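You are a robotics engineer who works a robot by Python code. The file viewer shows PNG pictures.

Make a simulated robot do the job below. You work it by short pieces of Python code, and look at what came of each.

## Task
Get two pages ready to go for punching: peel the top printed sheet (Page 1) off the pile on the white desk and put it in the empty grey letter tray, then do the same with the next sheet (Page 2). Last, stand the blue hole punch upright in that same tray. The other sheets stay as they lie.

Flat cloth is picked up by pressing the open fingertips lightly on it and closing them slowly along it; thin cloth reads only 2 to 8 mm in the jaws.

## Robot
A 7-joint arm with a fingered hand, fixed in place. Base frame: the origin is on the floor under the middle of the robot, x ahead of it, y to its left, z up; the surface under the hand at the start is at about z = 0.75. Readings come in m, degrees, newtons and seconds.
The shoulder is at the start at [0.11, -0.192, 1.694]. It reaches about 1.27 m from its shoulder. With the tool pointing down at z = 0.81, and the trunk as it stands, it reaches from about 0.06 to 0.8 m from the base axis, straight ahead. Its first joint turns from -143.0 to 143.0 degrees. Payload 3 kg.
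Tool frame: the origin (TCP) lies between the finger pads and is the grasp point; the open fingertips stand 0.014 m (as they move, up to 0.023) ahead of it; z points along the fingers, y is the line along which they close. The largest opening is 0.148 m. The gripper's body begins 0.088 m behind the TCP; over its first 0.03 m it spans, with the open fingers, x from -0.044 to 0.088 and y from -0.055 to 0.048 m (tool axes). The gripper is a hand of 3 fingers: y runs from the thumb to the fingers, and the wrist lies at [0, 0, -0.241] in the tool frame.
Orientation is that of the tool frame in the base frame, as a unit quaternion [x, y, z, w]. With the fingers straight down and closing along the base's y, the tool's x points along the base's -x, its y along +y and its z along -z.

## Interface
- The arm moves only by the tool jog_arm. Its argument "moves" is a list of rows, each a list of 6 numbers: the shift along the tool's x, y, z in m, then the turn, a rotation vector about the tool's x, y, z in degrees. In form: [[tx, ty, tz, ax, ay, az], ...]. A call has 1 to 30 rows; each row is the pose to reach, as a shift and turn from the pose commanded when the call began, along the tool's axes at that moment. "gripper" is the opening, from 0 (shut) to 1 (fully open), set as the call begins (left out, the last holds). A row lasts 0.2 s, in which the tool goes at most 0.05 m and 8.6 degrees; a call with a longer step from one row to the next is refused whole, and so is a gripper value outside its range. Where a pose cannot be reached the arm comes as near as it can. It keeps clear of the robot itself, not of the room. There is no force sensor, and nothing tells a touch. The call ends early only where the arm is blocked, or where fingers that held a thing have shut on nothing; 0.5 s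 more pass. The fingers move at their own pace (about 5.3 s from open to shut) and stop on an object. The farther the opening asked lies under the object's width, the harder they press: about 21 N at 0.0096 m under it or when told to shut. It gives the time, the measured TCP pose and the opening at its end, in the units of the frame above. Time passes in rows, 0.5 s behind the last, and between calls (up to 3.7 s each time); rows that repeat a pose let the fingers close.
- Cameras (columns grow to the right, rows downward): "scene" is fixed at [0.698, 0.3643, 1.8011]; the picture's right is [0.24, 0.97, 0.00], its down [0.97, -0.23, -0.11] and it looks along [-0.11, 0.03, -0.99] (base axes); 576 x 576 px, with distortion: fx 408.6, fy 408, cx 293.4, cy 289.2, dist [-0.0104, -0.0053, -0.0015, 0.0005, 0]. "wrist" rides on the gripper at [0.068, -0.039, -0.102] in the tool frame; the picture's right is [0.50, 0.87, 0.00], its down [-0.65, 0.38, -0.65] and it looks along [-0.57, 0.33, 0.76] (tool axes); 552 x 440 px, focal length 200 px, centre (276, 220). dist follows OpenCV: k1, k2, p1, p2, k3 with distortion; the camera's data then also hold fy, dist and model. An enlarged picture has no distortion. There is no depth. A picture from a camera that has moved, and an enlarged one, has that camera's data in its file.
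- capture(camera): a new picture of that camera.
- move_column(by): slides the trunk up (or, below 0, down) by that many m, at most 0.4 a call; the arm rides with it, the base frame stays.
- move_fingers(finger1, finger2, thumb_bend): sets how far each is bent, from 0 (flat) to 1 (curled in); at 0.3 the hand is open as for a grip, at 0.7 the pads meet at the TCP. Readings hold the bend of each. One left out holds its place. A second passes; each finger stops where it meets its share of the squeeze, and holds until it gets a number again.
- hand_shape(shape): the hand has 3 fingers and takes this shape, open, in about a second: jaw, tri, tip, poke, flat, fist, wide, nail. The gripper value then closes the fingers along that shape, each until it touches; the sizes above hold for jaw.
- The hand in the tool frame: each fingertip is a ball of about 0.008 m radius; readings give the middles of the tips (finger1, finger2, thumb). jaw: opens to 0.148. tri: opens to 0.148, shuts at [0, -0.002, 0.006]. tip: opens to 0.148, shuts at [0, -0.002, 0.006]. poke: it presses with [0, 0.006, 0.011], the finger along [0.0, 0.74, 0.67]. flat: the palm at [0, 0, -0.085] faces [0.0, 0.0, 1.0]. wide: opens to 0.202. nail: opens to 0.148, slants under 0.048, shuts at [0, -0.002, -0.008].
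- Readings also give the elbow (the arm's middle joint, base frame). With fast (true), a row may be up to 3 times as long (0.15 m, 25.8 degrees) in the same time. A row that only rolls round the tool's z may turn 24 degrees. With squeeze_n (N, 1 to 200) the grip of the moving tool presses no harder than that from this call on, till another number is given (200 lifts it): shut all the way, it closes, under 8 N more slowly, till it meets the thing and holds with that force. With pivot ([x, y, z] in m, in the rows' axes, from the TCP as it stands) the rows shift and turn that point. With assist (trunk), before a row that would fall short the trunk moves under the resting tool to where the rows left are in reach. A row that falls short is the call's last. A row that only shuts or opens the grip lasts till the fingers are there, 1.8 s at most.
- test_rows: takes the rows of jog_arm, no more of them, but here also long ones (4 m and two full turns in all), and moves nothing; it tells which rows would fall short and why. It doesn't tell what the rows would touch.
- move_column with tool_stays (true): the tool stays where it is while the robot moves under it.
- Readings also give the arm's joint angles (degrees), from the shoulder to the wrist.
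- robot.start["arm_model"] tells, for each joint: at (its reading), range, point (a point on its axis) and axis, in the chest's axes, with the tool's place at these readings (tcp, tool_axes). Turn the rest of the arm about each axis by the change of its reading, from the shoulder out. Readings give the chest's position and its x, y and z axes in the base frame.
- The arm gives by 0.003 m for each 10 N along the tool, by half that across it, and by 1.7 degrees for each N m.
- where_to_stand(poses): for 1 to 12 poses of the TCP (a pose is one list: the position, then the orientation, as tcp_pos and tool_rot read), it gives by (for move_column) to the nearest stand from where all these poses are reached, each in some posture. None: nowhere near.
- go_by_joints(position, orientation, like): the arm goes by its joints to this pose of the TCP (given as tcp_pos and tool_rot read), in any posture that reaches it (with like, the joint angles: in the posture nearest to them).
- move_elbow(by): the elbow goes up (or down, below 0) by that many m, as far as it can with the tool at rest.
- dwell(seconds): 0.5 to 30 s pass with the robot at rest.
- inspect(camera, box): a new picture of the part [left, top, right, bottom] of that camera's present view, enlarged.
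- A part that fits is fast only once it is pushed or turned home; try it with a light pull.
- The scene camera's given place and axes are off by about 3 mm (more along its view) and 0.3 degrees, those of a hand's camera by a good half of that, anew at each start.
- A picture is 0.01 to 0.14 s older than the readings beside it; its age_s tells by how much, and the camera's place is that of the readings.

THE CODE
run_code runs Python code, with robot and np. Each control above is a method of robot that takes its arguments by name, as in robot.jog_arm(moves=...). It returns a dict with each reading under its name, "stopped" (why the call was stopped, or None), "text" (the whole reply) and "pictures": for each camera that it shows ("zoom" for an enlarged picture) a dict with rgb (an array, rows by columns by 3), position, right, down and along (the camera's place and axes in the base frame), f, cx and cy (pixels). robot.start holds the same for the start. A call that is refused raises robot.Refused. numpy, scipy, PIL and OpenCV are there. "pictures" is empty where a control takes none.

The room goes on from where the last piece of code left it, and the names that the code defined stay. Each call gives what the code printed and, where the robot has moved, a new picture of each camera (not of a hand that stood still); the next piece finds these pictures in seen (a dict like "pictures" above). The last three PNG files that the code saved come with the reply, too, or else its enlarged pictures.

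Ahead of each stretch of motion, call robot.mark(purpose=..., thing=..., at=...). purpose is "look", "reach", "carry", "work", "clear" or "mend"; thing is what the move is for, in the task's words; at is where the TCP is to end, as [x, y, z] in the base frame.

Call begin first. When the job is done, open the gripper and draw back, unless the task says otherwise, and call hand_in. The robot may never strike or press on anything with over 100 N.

Request:
begin()

```text
The code runs in /workdir/runs/start0.
time_s: 0.0
tcp_pos: [0.6798, 0.3286, 1.0205]
tool_rot: [-0.001, 1.0, 0.0, 0.0]
grip_width: 0.1481
shape: jaw
bend: [0.3, 0.3, 0.3]
fingertips: [[0.0709, 0.0409, 0.0062], [-0.0711, 0.0414, 0.0063], [0.0003, -0.0815, 0.0059]]
joint angles: [-70.8, 29.7, 19.5, -5.4, 0.6, -22.5, -58.5]
elbow: [0.4856, 0.2134, 1.4496]
trunk travel left (down, up): [-0.812, 0.078]
chest position: [0.0021, 0.0007, 1.6091]
chest axes: [[1.0, 0.0, -0.0016], [0.0, 1.0, -0.0004], [0.0016, 0.0004, 1.0]]
at 0 s; pictures: scene, wrist
```

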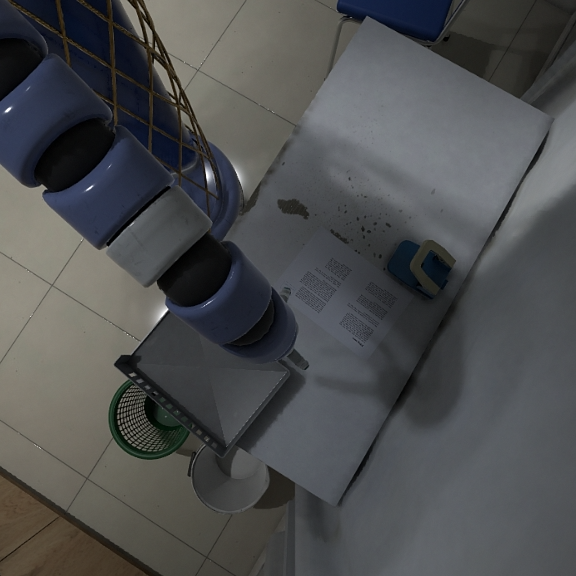

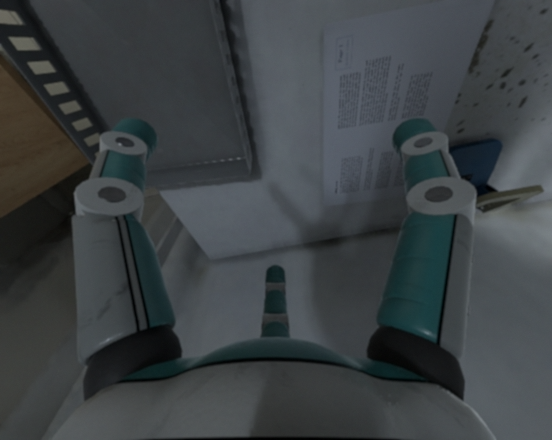

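```python
import json
s=robot.start
for k,v in s.items():
    if k!='pictures': print(k,':',v)
for c,p in s['pictures'].items():
    print(c,{k:(v if k!='rgb' else v.shape) for k,v in p.items()})
z1=robot.inspect(camera='scene',box=[260,210,420,370])
z2=robot.inspect(camera='scene',box=[370,220,470,320])
z3=robot.inspect(camera='scene',box=[100,270,320,490])
```

```text
stopped : None
text : time_s: 0.0
tcp_pos: [0.6798, 0.3286, 1.0205]
tool_rot: [-0.001, 1.0, 0.0, 0.0]
grip_width: 0.1481
shape: jaw
bend: [0.3, 0.3, 0.3]
fingertips: [[0.0709, 0.0409, 0.0062], [-0.0711, 0.0414, 0.0063], [0.0003, -0.0815, 0.0059]]
joint angles: [-70.8, 29.7, 19.5, -5.4, 0.6, -22.5, -58.5]
elbow: [0.4856, 0.2134, 1.4496]
trunk travel left (down, up): [-0.812, 0.078]
chest position: [0.0021, 0.0007, 1.6091]
chest axes: [[1.0, 0.0, -0.0016], [0.0, 1.0, -0.0004], [0.0016, 0.0004, 1.0]]
time_s : 0.0
tcp_pos : [0.6798, 0.3286, 1.0205]
tool_rot : [-0.001, 1.0, 0.0, 0.0]
grip_width : 0.1481
shape : jaw
bend : [0.3, 0.3, 0.3]
fingertips : [[0.0709, 0.0409, 0.0062], [-0.0711, 0.0414, 0.0063], [0.0003, -0.0815, 0.0059]]
joint angles : [-70.8, 29.7, 19.5, -5.4, 0.6, -22.5, -58.5]
elbow : [0.4856, 0.2134, 1.4496]
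trunk travel left (down, up) : [-0.812, 0.078]
chest position : [0.0021, 0.0007, 1.6091]
chest axes : [[1.0, 0.0, -0.0016], [0.0, 1.0, -0.0004], [0.0016, 0.0004, 1.0]]
arm_model : {'at': [-70.79, 29.69, 19.5, -5.41, 0.61, -22.54, -58.45], 'range': [[-141.0, 141.0], [-24.0, 37.0], [-36.0, 36.0], [-17.0, 37.0], [-164.0, 164.0], [-39.0, 39.0], [-172.0, 172.0]], 'point': [[0.1073, -0.1928, 0.0852], [0.1431, -0.0908, -0.1094], [0.219, 0.0463, -0.1117], [0.4851, 0.2106, -0.1598], [0.5479, 0.2492, -0.1899], [0.6755, 0.3274, -0.3451], [0.6757, 0.3275, -0.4051]], 'axis': [[0.0016, 0.0004, -1.0], [2.8329, -0.9872, 0.0041], [-0.0075, -0.0298, -1.9998], [2.1071, -3.3997, 0.0427], [0.7887, 0.4841, -0.3789], [1.5701, -2.5563, 0.0023], [0.0022, 0.0005, -1.0]], 'slides': [False, False, False, False, False, False, False], 'tcp': [0.6761, 0.3276, -0.5857], 'tool_axes': [[-1.0, -0.0002, -0.0022], [-0.0002, 1.0, 0.0005], [0.0022, 0.0005, -1.0]]}
scene {'position': array([0.698 , 0.3643, 1.8011]), 'right': array([0.2351, 0.972 , 0.    ]), 'down': array([ 0.9659, -0.2337, -0.1117]), 'along': array([-0.1086,  0.0263, -0.9937]), 'f': 408.6, 'cx': 293.4, 'cy': 289.2, 'fy': 408.0, 'dist': array([-0.0104, -0.0053, -0.0015,  0.0005,  0.    ]), 'model': 'radial', 'age_s': 0.093, 'rgb': (576, 576, 3)}
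wrist {'position': array([0.6122, 0.2901, 1.1223]), 'right': array([-4.993e-01,  8.664e-01,  7.000e-04]), 'down': array([0.6562, 0.3776, 0.6533]), 'along': array([ 0.5658,  0.3266, -0.7571]), 'f': 200.5, 'cx': 276.0, 'cy': 220.0, 'age_s': 0.018, 'rgb': (440, 552, 3)}
at 0 s; pictures: 002_zoom.png, 003_zoom.png, 004_zoom.png
```

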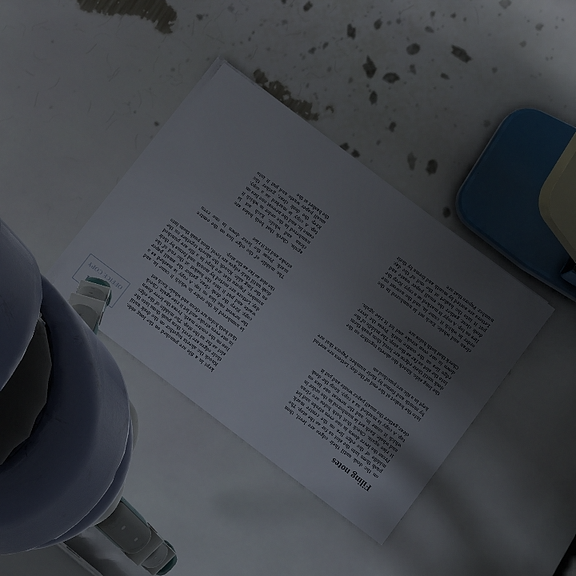

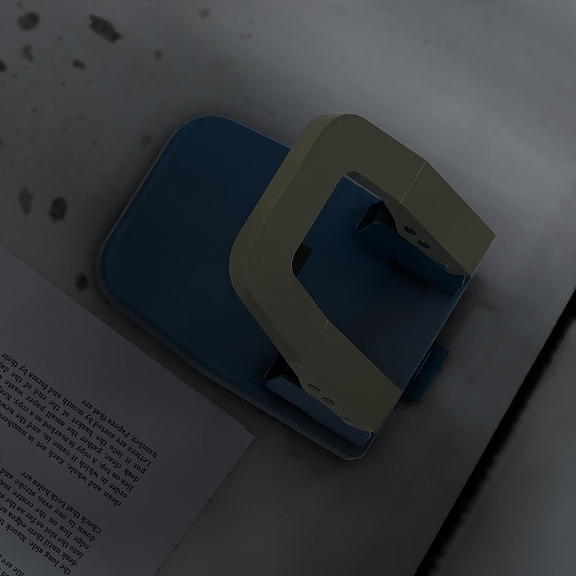

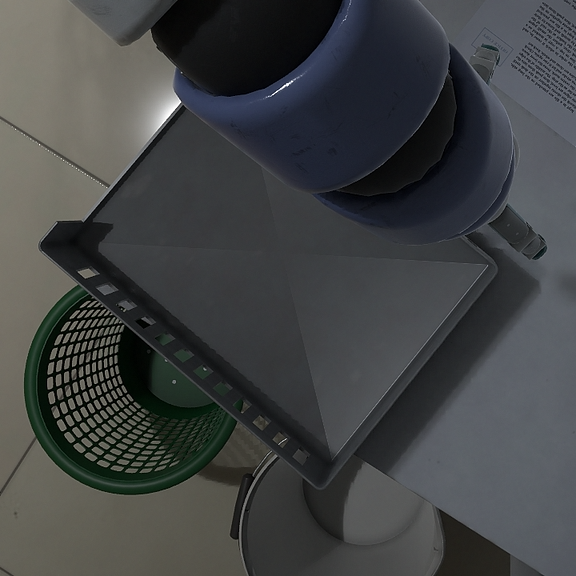

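```python
import cv2
from PIL import Image
from scipy.spatial.transform import Rotation as Rot
def save(name,img,gain=1.0,gamma=1.0):
    a=np.clip(img.astype(float)*gain/255,0,1)**gamma
    Image.fromarray((a*255).astype(np.uint8)).save(name)
def stretch(img,lo=0.5,hi=99.5):
    a=img.astype(float); l,h=np.percentile(a,[lo,hi]); return (np.clip((a-l)/(h-l),0,1)*255).astype(np.uint8)
def zoom(cam,box): return robot.inspect(camera=cam,box=box)['pictures']['zoom']
w1=zoom('wrist',[300,0,520,220])
w2=zoom('wrist',[310,0,410,100])
w3=zoom('wrist',[0,0,290,290])
for n,w in (('w1',w1),('w2',w2),('w3',w3)):
    save(n+'.png',stretch(w['rgb']))
    print({k:(v if k!='rgb' else v.shape) for k,v in w.items()})
```

```text
{'position': array([0.6122, 0.2901, 1.1223]), 'right': array([-4.993e-01,  8.664e-01,  7.000e-04]), 'down': array([0.6562, 0.3776, 0.6533]), 'along': array([ 0.5658,  0.3266, -0.7571]), 'f': 400.9, 'cx': 8.0, 'cy': 440.0, 'age_s': 0.018, 'rgb': (440, 552, 3)}
{'position': array([0.6122, 0.2901, 1.1223]), 'right': array([-4.993e-01,  8.664e-01,  7.000e-04]), 'down': array([0.6562, 0.3776, 0.6533]), 'along': array([ 0.5658,  0.3266, -0.7571]), 'f': 882.1, 'cx': -93.6, 'cy': 968.0, 'age_s': 0.018, 'rgb': (440, 552, 3)}
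{'position': array([0.6122, 0.2901, 1.1223]), 'right': array([-4.993e-01,  8.664e-01,  7.000e-04]), 'down': array([0.6562, 0.3776, 0.6533]), 'along': array([ 0.5658,  0.3266, -0.7571]), 'f': 304.2, 'cx': 418.8, 'cy': 333.8, 'age_s': 0.018, 'rgb': (440, 552, 3)}
at 0 s; pictures: w1.png, w2.png, w3.png
```

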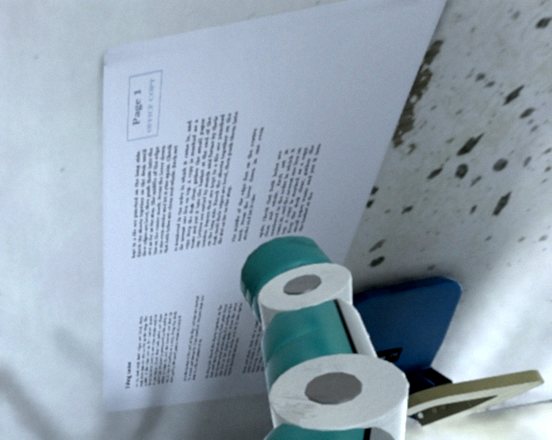

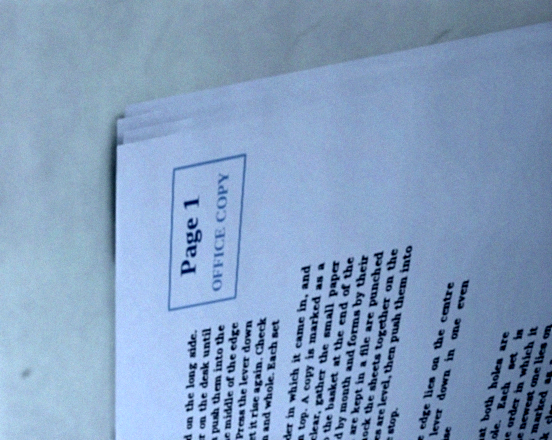

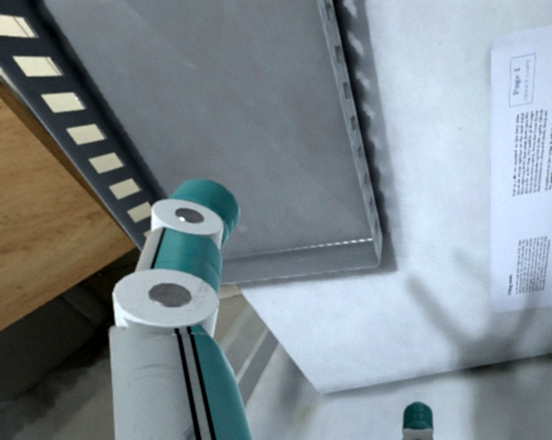

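```python
w4=zoom('wrist',[312,12,362,62])
w5=zoom('wrist',[305,170,365,230])
w6=zoom('wrist',[440,120,552,230])
for n,w in (('w4',w4),('w5',w5),('w6',w6)):
    save(n+'.png',cv2.resize(stretch(w['rgb']),None,fx=1.7,fy=1.7,interpolation=cv2.INTER_CUBIC))
    print({k:(v if k!='rgb' else v.shape) for k,v in w.items()})
```

```text
{'position': array([0.6122, 0.2901, 1.1223]), 'right': array([-4.993e-01,  8.664e-01,  7.000e-04]), 'down': array([0.6562, 0.3776, 0.6533]), 'along': array([ 0.5658,  0.3266, -0.7571]), 'f': 1764.2, 'cx': -260.8, 'cy': 1830.4, 'age_s': 0.018, 'rgb': (440, 552, 3)}
{'position': array([0.6122, 0.2901, 1.1223]), 'right': array([-4.993e-01,  8.664e-01,  7.000e-04]), 'down': array([0.6562, 0.3776, 0.6533]), 'along': array([ 0.5658,  0.3266, -0.7571]), 'f': 1470.1, 'cx': -156.7, 'cy': 366.7, 'age_s': 0.018, 'rgb': (440, 552, 3)}
{'position': array([0.6122, 0.2901, 1.1223]), 'right': array([-4.993e-01,  8.664e-01,  7.000e-04]), 'down': array([0.6562, 0.3776, 0.6533]), 'along': array([ 0.5658,  0.3266, -0.7571]), 'f': 801.9, 'cx': -552.0, 'cy': 400.0, 'age_s': 0.018, 'rgb': (440, 552, 3)}
at 0 s; pictures: w4.png, w5.png, w6.png
```

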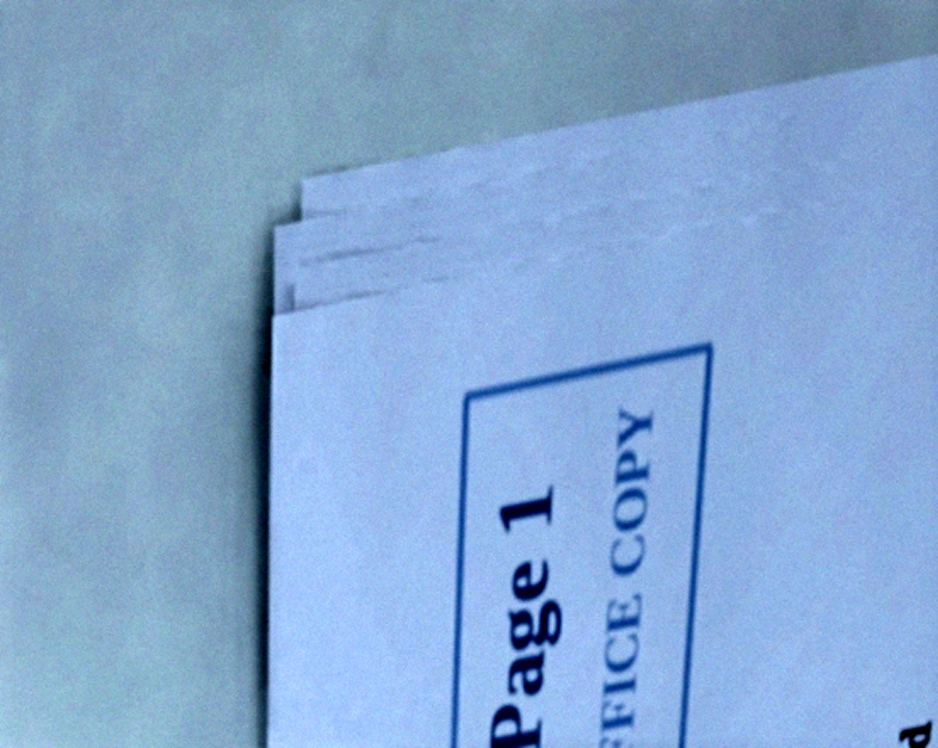

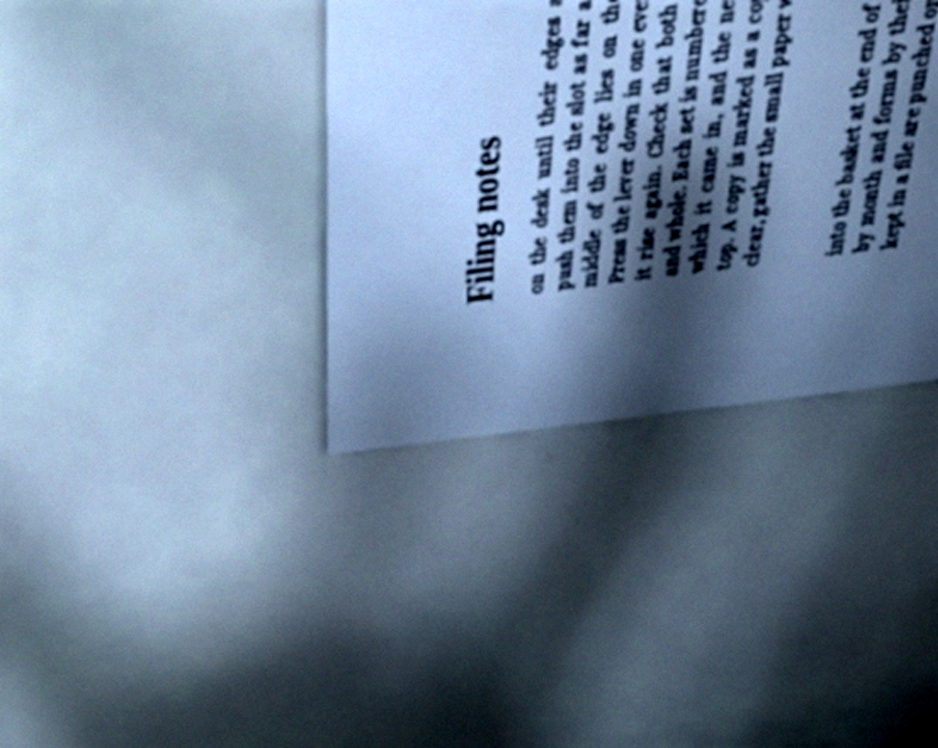

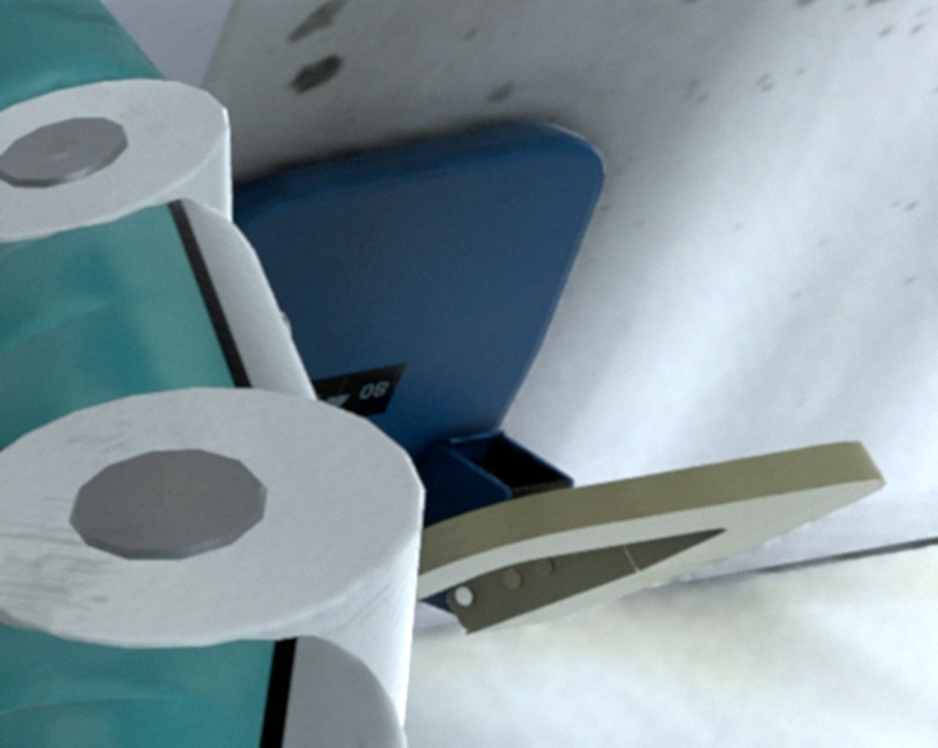

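```python
s1=zoom('scene',[262,255,312,305])
s2=zoom('scene',[297,205,347,255])
s3=zoom('scene',[385,270,435,320])
s4=zoom('scene',[340,325,390,375])
im=np.vstack([np.hstack([stretch(s1['rgb']),stretch(s2['rgb'])]),np.hstack([stretch(s4['rgb']),stretch(s3['rgb'])])])
save('sc.png',im)
for w in (s1,s2,s3,s4): print({k:(v if k!='rgb' else v.shape) for k,v in w.items()})
```

```text
{'position': array([0.698 , 0.3643, 1.8011]), 'right': array([0.2351, 0.972 , 0.    ]), 'down': array([ 0.9659, -0.2337, -0.1117]), 'along': array([-0.1086,  0.0263, -0.9937]), 'f': 4697.4, 'cx': 361.7, 'cy': 393.8, 'age_s': 0.093, 'rgb': (576, 576, 3)}
{'position': array([0.698 , 0.3643, 1.8011]), 'right': array([0.2351, 0.972 , 0.    ]), 'down': array([ 0.9659, -0.2337, -0.1117]), 'along': array([-0.1086,  0.0263, -0.9937]), 'f': 4705.2, 'cx': -41.4, 'cy': 970.5, 'age_s': 0.093, 'rgb': (576, 576, 3)}
{'position': array([0.698 , 0.3643, 1.8011]), 'right': array([0.2351, 0.972 , 0.    ]), 'down': array([ 0.9659, -0.2337, -0.1117]), 'along': array([-0.1086,  0.0263, -0.9937]), 'f': 4697.4, 'cx': -1053.4, 'cy': 220.3, 'age_s': 0.093, 'rgb': (576, 576, 3)}
{'position': array([0.698 , 0.3643, 1.8011]), 'right': array([0.2351, 0.972 , 0.    ]), 'down': array([ 0.9659, -0.2337, -0.1117]), 'along': array([-0.1086,  0.0263, -0.9937]), 'f': 4681.8, 'cx': -533.1, 'cy': -410.8, 'age_s': 0.093, 'rgb': (576, 576, 3)}
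at 0 s; pictures: sc.png
```

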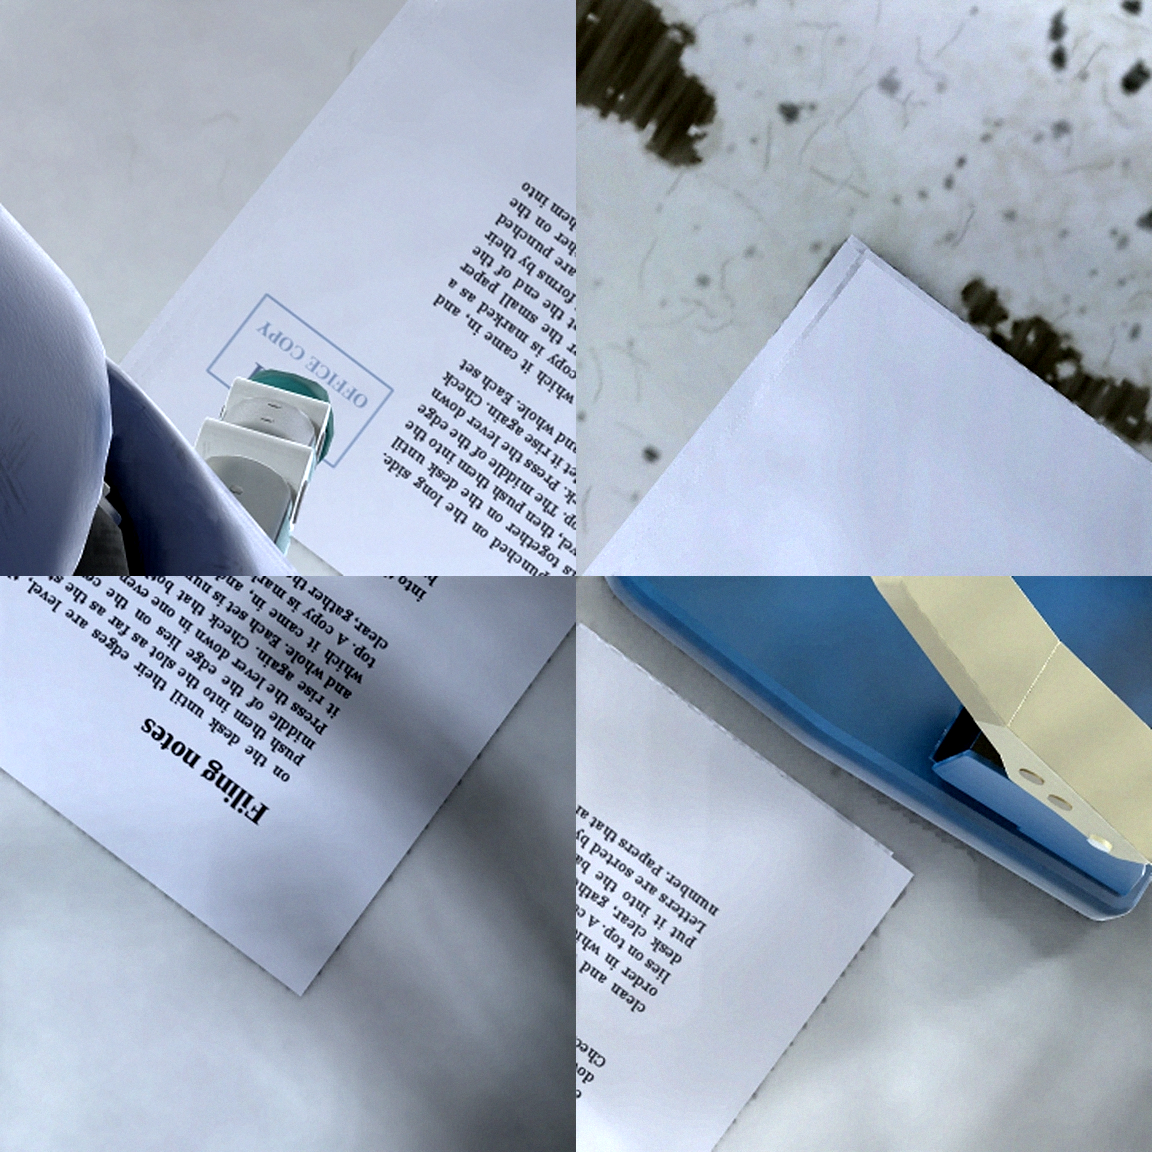

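```python
def ray(p,u,v):
    fx=p['f']; fy=p.get('fy',fx)
    if 'dist' in p and p['dist'] is not None:
        K=np.array([[fx,0,p['cx']],[0,fy,p['cy']],[0,0,1]])
        x,y=cv2.undistortPoints(np.array([[[u,v]]],float),K,np.array(p['dist'],float))[0,0]
    else:
        x=(u-p['cx'])/fx; y=(v-p['cy'])/fy
    d=np.array(p['along'])+x*np.array(p['right'])+y*np.array(p['down'])
    return np.array(p['position'],float), d/np.linalg.norm(d)
def onz(p,u,v,z):
    o,d=ray(p,u,v); return o+d*(z-o[2])/d[2]
def tri(*obs):
    A=np.zeros((3,3)); b=np.zeros(3); R=[]
    for p,u,v in obs:
        o,d=ray(p,u,v); M=np.eye(3)-np.outer(d,d); A+=M; b+=M@o; R.append((o,M))
    x=np.linalg.solve(A,b)
    return x,[float(np.linalg.norm(M@(x-o))) for o,M in R]
def proj(p,X):
    X=np.atleast_2d(X)-np.array(p['position'])
    Mi=np.linalg.inv(np.array([p['right'],p['down'],p['along']]).T)
    c=X@Mi.T
    x=c[:,0]/c[:,2]; y=c[:,1]/c[:,2]
    if 'dist' in p and p['dist'] is not None:
        k1,k2,p1,p2,k3=p['dist']; r2=x*x+y*y; k=1+k1*r2+k2*r2**2+k3*r2**3
        x,y=x*k+2*p1*x*y+p2*(r2+2*x*x), y*k+p1*(r2+2*y*y)+2*p2*x*y
    return np.stack([p['cx']+p['f']*x,p['cy']+p.get('fy',p['f'])*y],1)
np.set_printoptions(precision=4,suppress=True)
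# stamp corners
print(tri((s1,267,294),(w4,711/1.7,344/1.7)))
print(tri((s1,207,371),(w4,467/1.7,396/1.7)))
print(tri((s1,393,390),(w2,235,298)))
print('far corner',tri((s4,301,995-576),(w5,329/1.7,453/1.7)))
print('F',tri((s4,262,824-576),(w5,468/1.7,304/1.7)))
print('near-left',onz(s2,852-576,235,.75),onz(s2,869-576,250,.75),'far-left',onz(s3,913-576,875-576,.75))
for q in [(302,180),(275,226),(300,262),(295,285),(273,316)]: print(onz(w4,q[0]/1.7,q[1]/1.7,.75))
S0=robot.start['pictures']['scene']; W0=robot.start['pictures']['wrist']
for q in [(366,17),(553,118),(338,505),(240,448),(245,210)]: print('desk',onz(S0,*q,.75))
print('desk corner',tri((S0,338,505),(w3,321,393)))
```

```text
(array([0.5523, 0.3761, 0.7492]), [0.0037076126039652245, 0.0037076126039653164])
(array([0.5658, 0.3592, 0.7468]), [0.0036897370090552876, 0.0036897370090550234])
(array([0.5797, 0.3996, 0.7428]), [0.003432394820445093, 0.003432394820445078])
far corner (array([0.8059, 0.5312, 0.7393]), [0.002031746861282958, 0.0020317468612828194])
F (array([0.7671, 0.5324, 0.7383]), [0.002104471555288341, 0.00210447155528816])
near-left [0.4356 0.5025 0.75  ] [0.4399 0.5055 0.75  ] far-left [0.6739 0.6917 0.75  ]
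[0.5589 0.3362 0.75  ]
[0.5624 0.336  0.75  ]
[0.5632 0.3394 0.75  ]
[0.5646 0.34   0.75  ]
[0.5672 0.3396 0.75  ]
desk [-0.1176  0.7713  0.75  ]
desk [0.2924 1.1923 0.75  ]
desk [1.1282 0.3727 0.75  ]
desk [0.9391 0.1692 0.75  ]
desk [0.3478 0.3172 0.75  ]
desk corner (array([1.135 , 0.3687, 0.7356]), [0.004205228262399616, 0.00420522826239949])
at 0 s; pictures: none, as the robot has not moved
```

```python
def ortho(p,c,u,v,ru,rv,z,res):
    # image right = u, image up = v
    us=np.arange(ru[0],ru[1],res); vs=np.arange(rv[1],rv[0],-res)
    U,V=np.meshgrid(us,vs)
    P=np.array([c[0],c[1],z])+U[...,None]*np.array([u[0],u[1],0])+V[...,None]*np.array([v[0],v[1],0])
    q=proj(p,P.reshape(-1,3)).reshape(U.shape+(2,)).astype(np.float32)-0.5
    dep=(P-np.array(p['position']))@np.array(p['along'])
    q[dep<0.01]=-10
    return cv2.remap(p['rgb'],q[...,0],q[...,1],cv2.INTER_CUBIC)
def grid(img,ru,rv,res,step=0.05,col=(255,255,0)):
    img=img.copy(); ov=img.copy()
    for a in np.arange(np.ceil(ru[0]/step)*step,ru[1],step):
        x=int(round((a-ru[0])/res)); cv2.line(ov,(x,0),(x,img.shape[0]),col,1); cv2.putText(img,'%.2f'%a,(x+2,12),0,0.4,(255,0,0),1);cv2.putText(ov,'%.2f'%a,(x+2,12),0,0.4,(255,0,0),1)
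    for a in np.arange(np.ceil(rv[0]/step)*step,rv[1],step):
        y=int(round((rv[1]-a)/res)); cv2.line(ov,(0,y),(img.shape[1],y),col,1); cv2.putText(img,'%.2f'%a,(2,y-2),0,0.4,(255,0,0),1);cv2.putText(ov,'%.2f'%a,(2,y-2),0,0.4,(255,0,0),1)
    return cv2.addWeighted(img,0.75,ov,0.25,0)
big=zoom('scene',[90,130,490,530])
# desk frame
a=onz(S0,553,118,.745); b=onz(S0,338,505,.745)
d=(b-a)[:2]; d/=np.linalg.norm(d); print(d,np.degrees(np.arctan2(d[1],d[0])))
DU=np.array([d[0],d[1],0]); DV=np.array([-d[1],d[0],0]); print(DU,DV)
ru=(-0.55,0.5); rv=(0.35,1.25)
save('top.png',grid(stretch(ortho(big,(0,0),DU,DV,ru,rv,.745,0.001)),ru,rv,0.001))
save('topw.png',grid(stretch(ortho(W0,(0,0),DU,DV,ru,rv,.745,0.001)),ru,rv,0.001))
```

```text
[ 0.714  -0.7001] -44.438568220913034
[ 0.714  -0.7001  0.    ] [0.7001 0.714  0.    ]
at 0 s; pictures: top.png, topw.png
```

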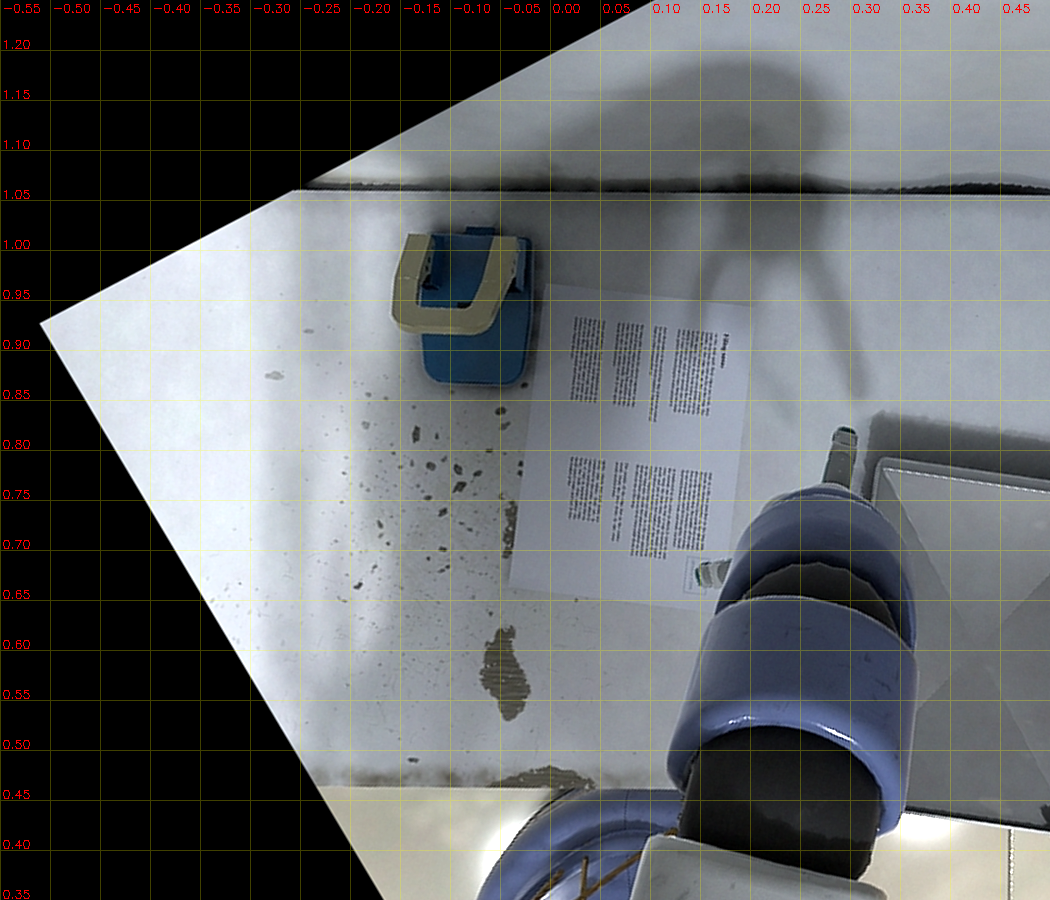

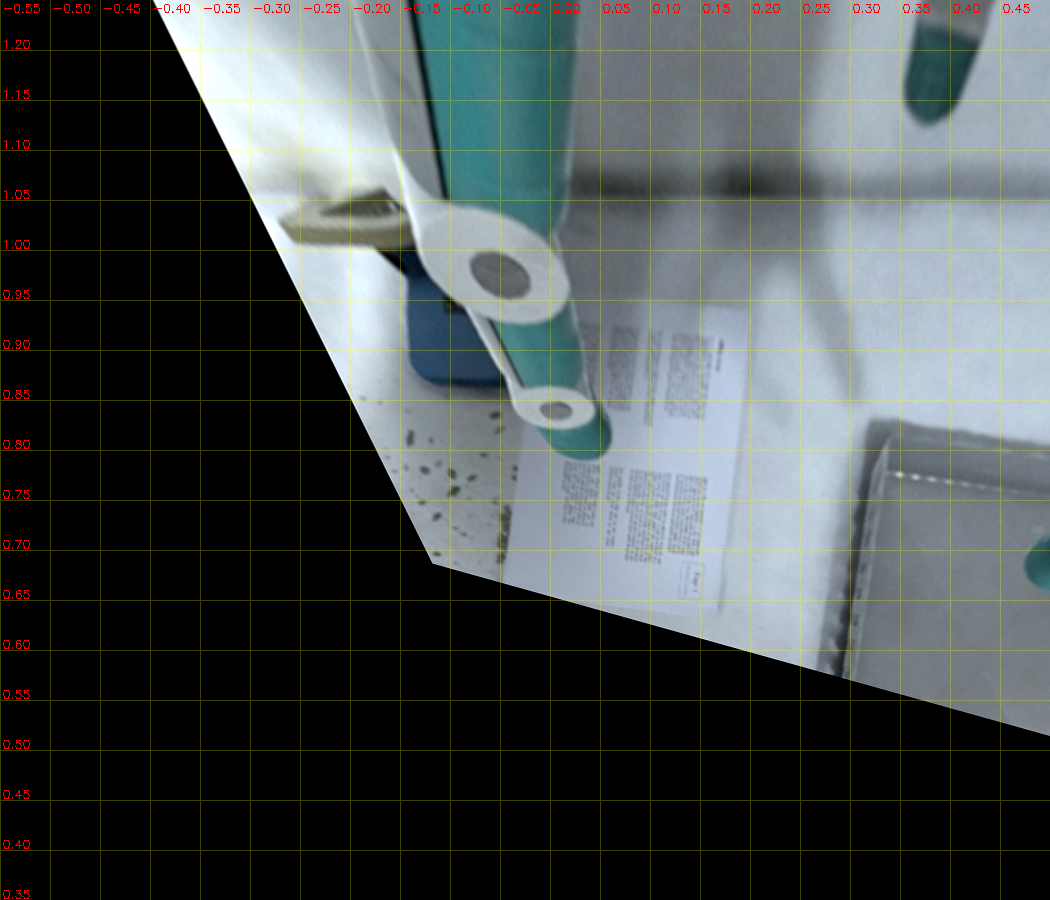

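```python
def avgzoom(cam,box,n=4):
    L=[zoom(cam,box) for i in range(n)]
    p=dict(L[0]); p['rgbf']=np.mean([l['rgb'].astype(np.float32) for l in L],0); p['rgb']=p['rgbf'].round().astype(np.uint8)
    print('diff',np.abs(L[0]['rgb'].astype(float)-L[-1]['rgb']).mean())
    return p
def hp(img,s=12,g=14,pre=0.8):
    a=img.astype(np.float32).mean(2); a=cv2.GaussianBlur(a,(0,0),pre); b=cv2.GaussianBlur(a,(0,0),s)
    return np.clip(128+g*(a-b),0,255).astype(np.uint8)
A=avgzoom('scene',[265,215,420,370])
B=avgzoom('wrist',[310,0,510,130])
save('a.png',cv2.resize(hp(A['rgbf'],g=20),None,fx=1.8,fy=1.8,interpolation=cv2.INTER_CUBIC))
save('b.png',cv2.resize(hp(B['rgbf'],g=20),None,fx=1.8,fy=1.8,interpolation=cv2.INTER_CUBIC))
```

```text
diff 0.805688175154321
diff 2.0225310166886254
at 0 s; pictures: a.png, b.png
```

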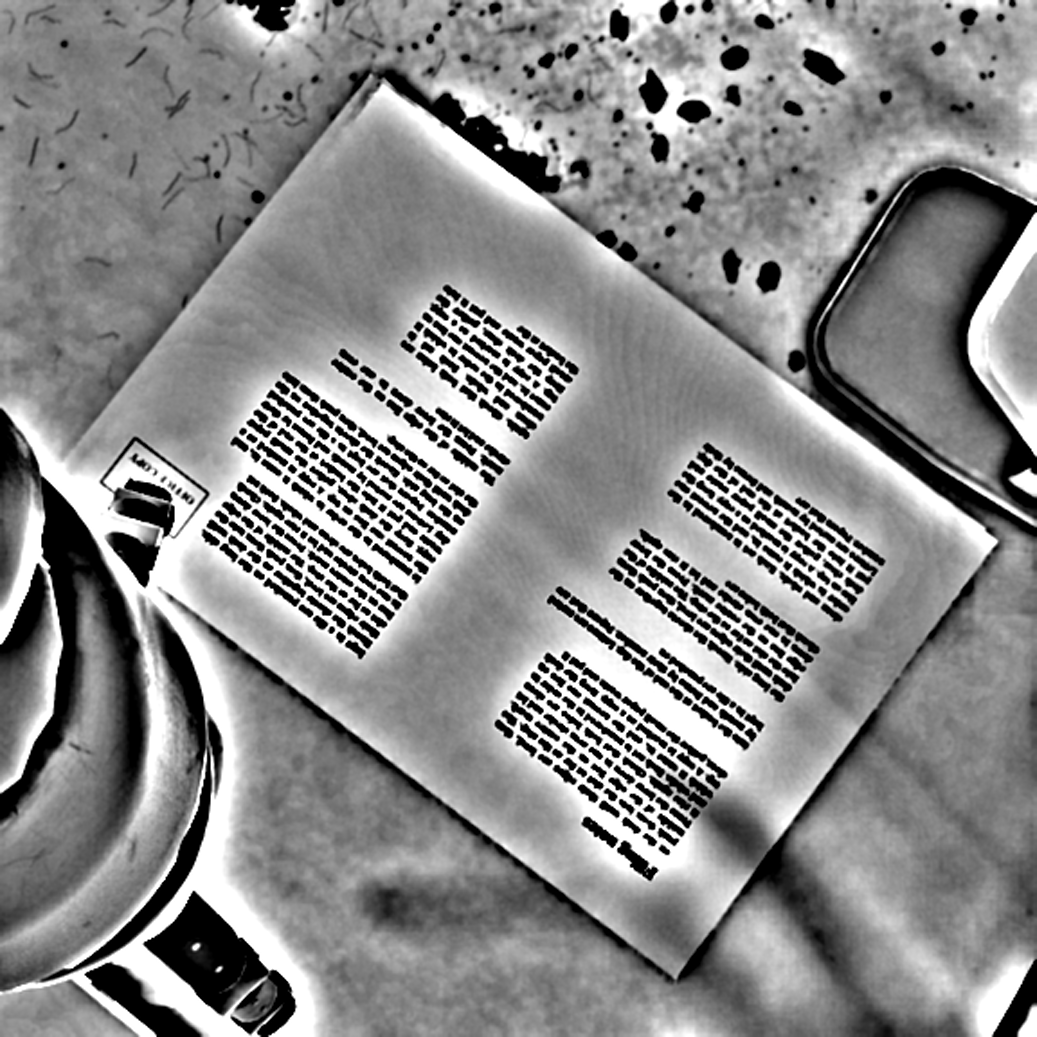

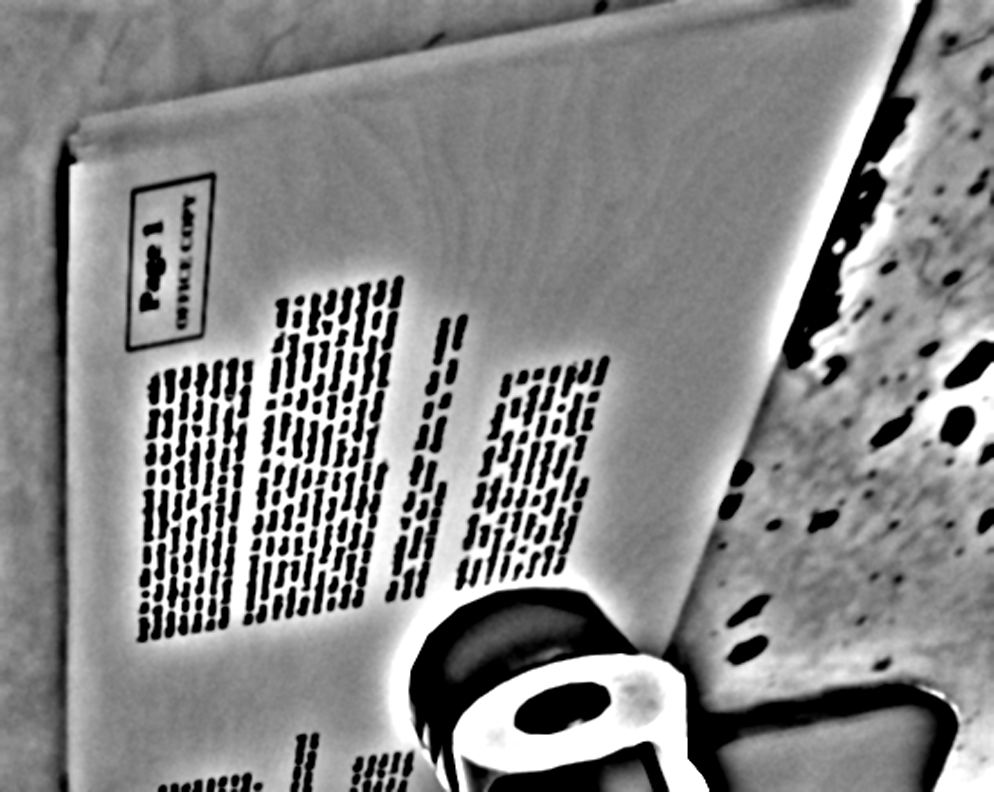

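```python
from scipy.spatial.transform import Slerp
def Rdown(ydeg):
    a=np.radians(ydeg); y=np.array([np.cos(a),np.sin(a),0]); z=np.array([0,0,-1.]); x=np.cross(y,z)
    return Rot.from_matrix(np.array([x,y,z]).T)
CMD={'p':np.array(robot.start['tcp_pos']),'R':Rot.from_quat(robot.start['tool_rot'])}
LOG=[]
def torows(poses):
    Ri=CMD['R'].inv()
    return [list(map(float,np.r_[Ri.apply(np.array(p)-CMD['p']),np.degrees((Ri*R).as_rotvec())])) for p,R in poses]
def show(r):
    p=np.array(r['tcp_pos']); R=Rot.from_quat(r['tool_rot'])
    print('t',r['time_s'],'stopped',r['stopped'],'tcp',p,'err mm',(p-CMD['p'])*1000,'rot err',np.degrees((R*CMD['R'].inv()).as_rotvec()).round(2))
    print('  grip',r['grip_width'],'bend',r['bend'],'tips',r['fingertips'],'joints',r['joint angles'])
    print('  tips world',(p+R.apply(np.array(r['fingertips']))).round(4).tolist())
def run(poses,**kw):
    rows=torows(poses)
    r=robot.jog_arm(moves=rows,**kw)
    CMD['p']=np.array(poses[-1][0],float); CMD['R']=poses[-1][1]
    LOG.append((CMD['p'].copy(),CMD['R'],kw,r)); show(r)
    if r['stopped']: print(r['text'])
    return r
def line(p,R=None,n=None,v=0.03,w=6.0):
    R=R if R is not None else CMD['R']; p=np.array(p,float)
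    d=np.linalg.norm(p-CMD['p']); a=np.degrees((CMD['R'].inv()*R).magnitude())
    n=n or int(max(2,np.ceil(1.5*d/v),np.ceil(1.5*a/w)))
    sl=Slerp([0,1],Rot.concatenate([CMD['R'],R])); out=[]
    for i in range(1,n+1):
        t=i/n; s=min(1,t*t*(3-2*t)); out.append((CMD['p']+s*(p-CMD['p']),sl(s)))
    return out
# keep start views for later triangulation
K0={'tray1':avgzoom('wrist',[130,100,280,220],2),'tray2':avgzoom('wrist',[0,0,150,170],2),'text':avgzoom('wrist',[315,15,455,135],2),'text2':avgzoom('wrist',[315,130,415,210],2),'spots':avgzoom('wrist',[440,0,552,150],2)}
SP=avgzoom('scene',[378,228,466,312],4); ST=avgzoom('scene',[105,290,305,470],4); SPILE=A
E=np.array([0.7825,0.6227,0]); E/=np.linalg.norm(E); Lf=np.array([-E[1],E[0],0])
edge=np.array([0.5035,0.4226,0.75])
g=edge+E*0.097
print(g)
print(robot.test_rows(moves=torows(line([g[0],g[1],0.765],Rdown(38.5))))['text'])
for q in [(115,362),(225,457),(290,371),(226,449),(287,371),(134,354)]: print(q,onz(S0,*q,.755),onz(S0,*q,.81))
print(tri((z3['pictures']['zoom'],497,262),(w3,381,268)),tri((z3['pictures']['zoom'],489,265),(w3,371,240)))
save('a.png',cv2.resize(stretch(ST['rgb']),None,fx=1.7,fy=1.7,interpolation=cv2.INTER_CUBIC),gamma=0.7)
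save('b.png',cv2.resize(stretch(SP['rgb']),None,fx=1.7,fy=1.7,interpolation=cv2.INTER_CUBIC),gamma=0.6)
```

```text
diff 3.8001825318401403
diff 1.417326800614844
diff 8.572321036451472
diff 9.262978974527888
diff 3.0099020092226616
diff 0.8033663274819959
diff 0.7997966499485597
[0.5794 0.483  0.75  ]
would fall short: row 7, 8, 9, 10, 11, 12, 13, 14, 15, 16 (row 7: the arm can't take that pose from this posture; short by 0.02 m and 3.0 degrees; the last pose is in reach with the trunk moved by -0.3 m; with assist the robot looks for a place from which the rows are in reach)
fingertips at the last pose, as now bent (base frame): [[0.566, 0.564, 0.76], [0.654, 0.452, 0.76], [0.514, 0.432, 0.76]]
(115, 362) [ 0.6584 -0.0914  0.755 ] [ 0.6605 -0.0675  0.81  ]
(225, 457) [0.9504 0.1292 0.755 ] [0.9371 0.1416 0.81  ]
(290, 371) [0.7838 0.3347 0.755 ] [0.7793 0.3363 0.81  ]
(226, 449) [0.9322 0.1359 0.755 ] [0.9199 0.1479 0.81  ]
(287, 371) [0.782  0.3274 0.755 ] [0.7776 0.3293 0.81  ]
(134, 354) [ 0.6499 -0.0404  0.755 ] [ 0.6524 -0.0192  0.81  ]
(array([0.7783, 0.3366, 0.8154]), [0.00037654199037103484, 0.000376541990371056]) (array([0.7864, 0.3227, 0.7422]), [0.0033602768274465736, 0.0033602768274465186])
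at 0 s; pictures: scene, wrist, a.png, b.png
```

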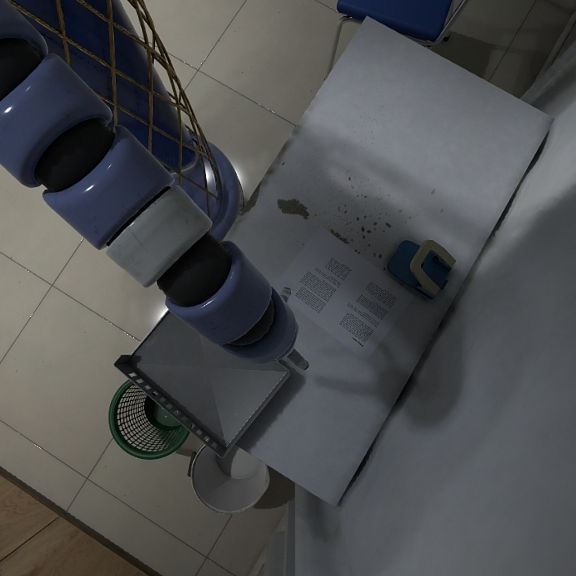

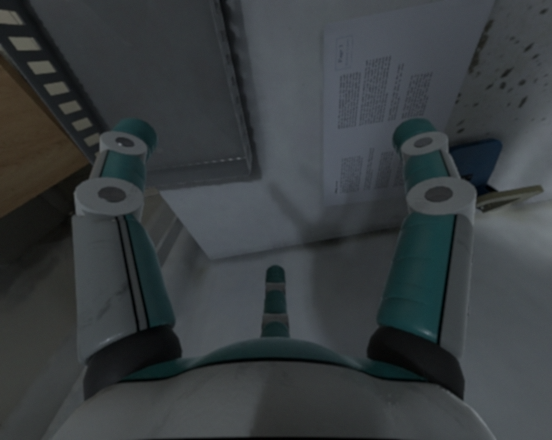

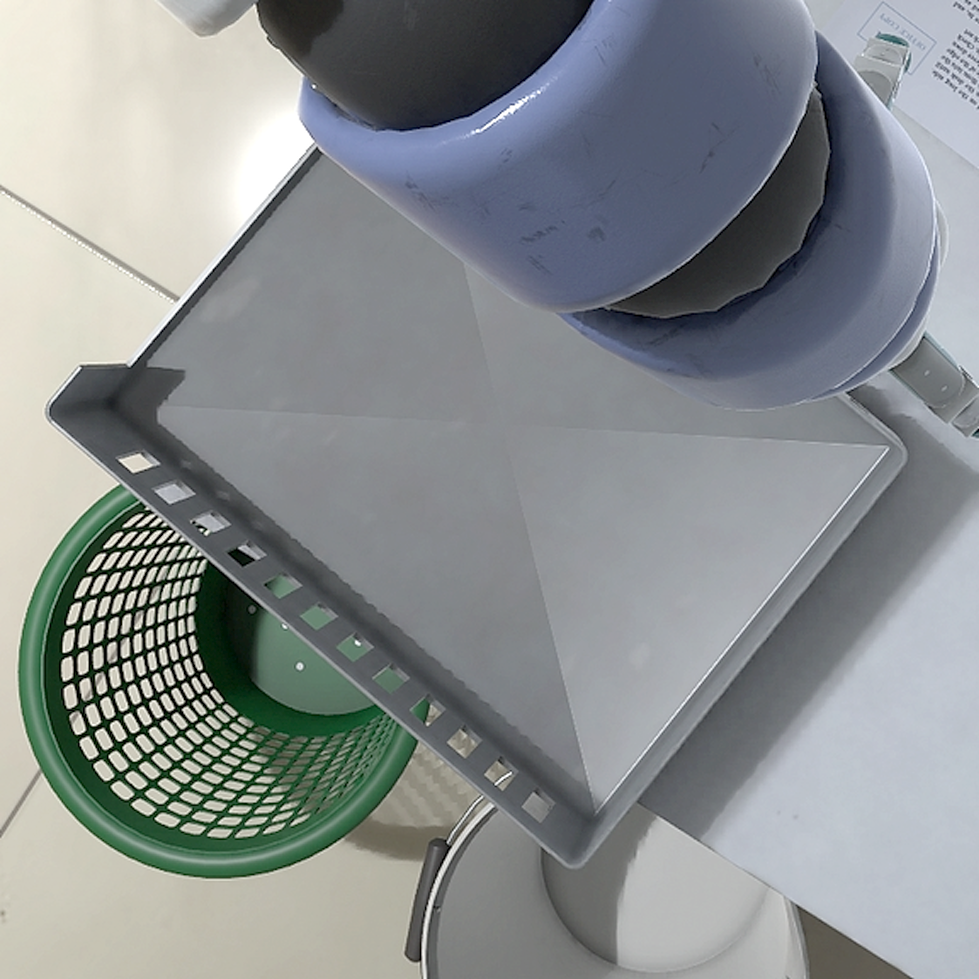

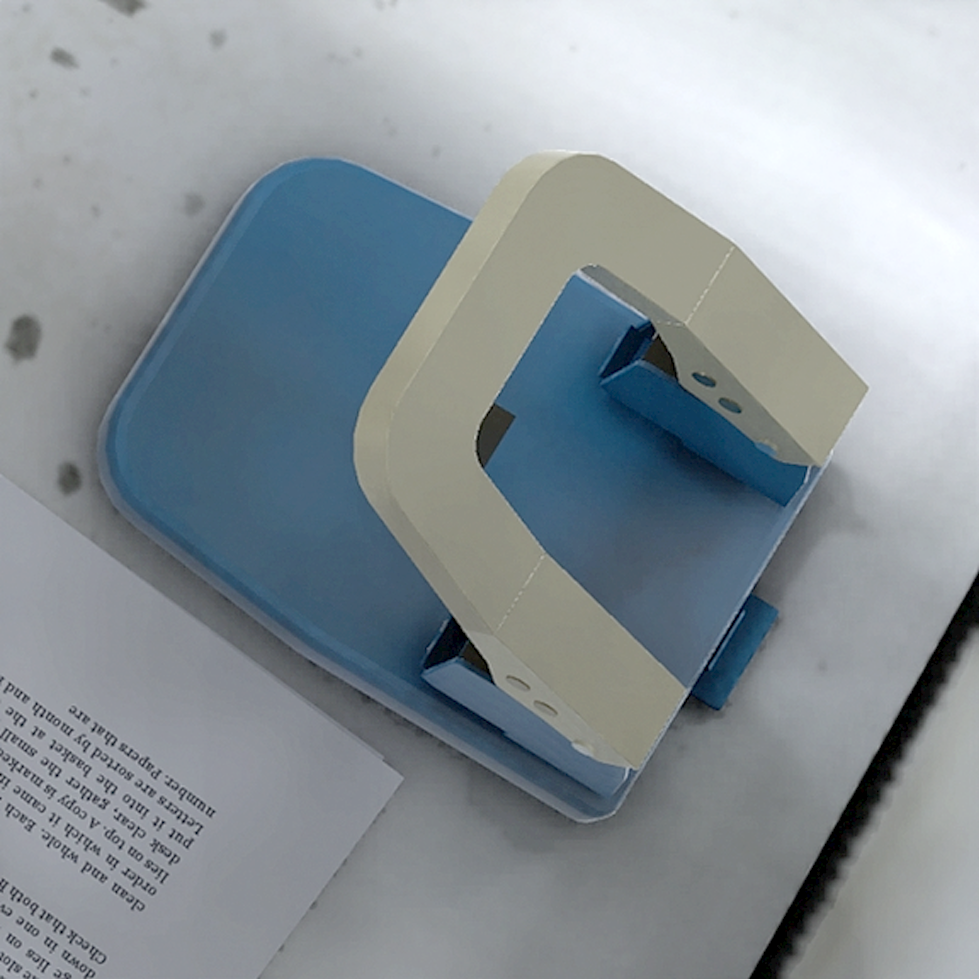

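```python
def P7(p,R): return list(map(float,p))+list(map(float,R.as_quat()))
R0=Rdown(38.5)
poses=[P7([0.579,0.483,0.762],R0),P7([0.62,0.51,1.07],R0),P7([0.80,0.19,1.07],R0),P7([0.81,0.2,0.95],R0),P7([0.64,0.07,0.77],R0),P7([0.62,0.73,0.765],R0),P7([0.62,0.73,0.92],R0),P7([0.71,0.14,0.77],R0)]
print(robot.where_to_stand(poses=poses)['text'])
print(robot.where_to_stand(poses=poses[:5])['text'])
AM=robot.start['arm_model']
from scipy.optimize import least_squares
def fk(q):
    p=np.array(AM['tcp']); R=np.array(AM['tool_axes']).T; pts=[np.array(x) for x in AM['point']]
    for i in range(6,-1,-1):
        Ri=Rot.from_rotvec(np.array(AM['axis'][i])*np.radians(q[i]-AM['at'][i])).as_matrix(); c=np.array(AM['point'][i])
        p=c+Ri@(p-c); R=Ri@R
        for j in range(i+1,7): pts[j]=c+Ri@(pts[j]-c)
    return p,R,pts
rg=np.array(AM['range']); mid=rg.mean(1); half=(rg[:,1]-rg[:,0])/2
def ik(p,R,dz,q0=None):
    ch=np.array(robot.start['chest position'])+[0,0,dz]
    def f(q):
        pp,RR,_=fk(q); return np.r_[(pp+ch-p)*1000,np.degrees(Rot.from_matrix(RR@R.as_matrix().T).as_rotvec())*3,0.5*((q-mid)/half)**3]
    s=least_squares(f,q0 if q0 is not None else AM['at'],bounds=(rg[:,0],rg[:,1])); return s.x,np.linalg.norm(s.fun[:6])
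for dz in (-0.3,-0.4,-0.5):
    print(dz)
    for P in poses:
        q,e=ik(np.array(P[:3]),Rot.from_quat(P[3:]),dz); print('  ',P[:3],q.round(0),round(e,1))
```

```text
by: None
by: None
-0.3
   [0.579, 0.483, 0.762] [-75.  29.  13.  -2.   1. -27.  10.] 0.0
   [0.62, 0.51, 1.07] [-60.  35.   3.   3.  -1. -38.  15.] 3.8
   [0.8, 0.19, 1.07] [-71.  36.  27.   4. -16. -39. -28.] 0.0
   [0.81, 0.2, 0.95] [-69.  34.  27.   1.  -9. -34. -24.] 0.0
   [0.64, 0.07, 0.77] [-60.  37.  29. -17. -30. -14. -10.] 15.8
   [0.62, 0.73, 0.765] [-67.  27.   3.   3.   1. -21.  23.] 130.6
   [0.62, 0.73, 0.92] [-67.  30.   3.   3.  -0. -25.  23.] 112.0
   [0.71, 0.14, 0.77] [-62.  35.  26. -13. -17. -17. -16.] 0.0
-0.4
   [0.579, 0.483, 0.762] [-85.  32.  20.  -1.  -4. -30.   6.] 0.0
   [0.62, 0.51, 1.07] [-58.  37.   1.   3.  -1. -39.  16.] 18.5
   [0.8, 0.19, 1.07] [-75.  37.  27.   7. -26. -39. -31.] 42.7
   [0.81, 0.2, 0.95] [-68.  36.  25.   3. -14. -38. -25.] 0.0
   [0.64, 0.07, 0.77] [-21.  37.  -6. -17.   8. -19. -11.] 65.9
   [0.62, 0.73, 0.765] [-67.  29.   3.   3.   0. -23.  23.] 116.2
   [0.62, 0.73, 0.92] [-67.  33.   3.   3.  -1. -27.  22.] 110.6
   [0.71, 0.14, 0.77] [-80.  37.  36.  -5. -22. -28. -25.] 20.5
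-0.5
   [0.579, 0.483, 0.762] [-89.  34.  23.   1.  -9. -34.   4.] 0.0
   [0.62, 0.51, 1.07] [-73.  37.   9.   7. -14. -39.   7.] 71.3
   [0.8, 0.19, 1.07] [-77.  37.  24.  10. -36. -39. -36.] 85.9
   [0.81, 0.2, 0.95] [-70.  37.  24.   5. -22. -39. -28.] 29.1
   [0.64, 0.07, 0.77] [-82.  37.  36.  -0. -30. -39. -32.] 86.4
   [0.62, 0.73, 0.765] [-67.  31.   3.   3.  -0. -26.  22.] 110.5
   [0.62, 0.73, 0.92] [-67.  35.   3.   3.  -1. -28.  22.] 116.5
   [0.71, 0.14, 0.77] [-84.  37.  36.   1. -24. -36. -30.] 32.1
at 0 s; pictures: scene, wrist
```

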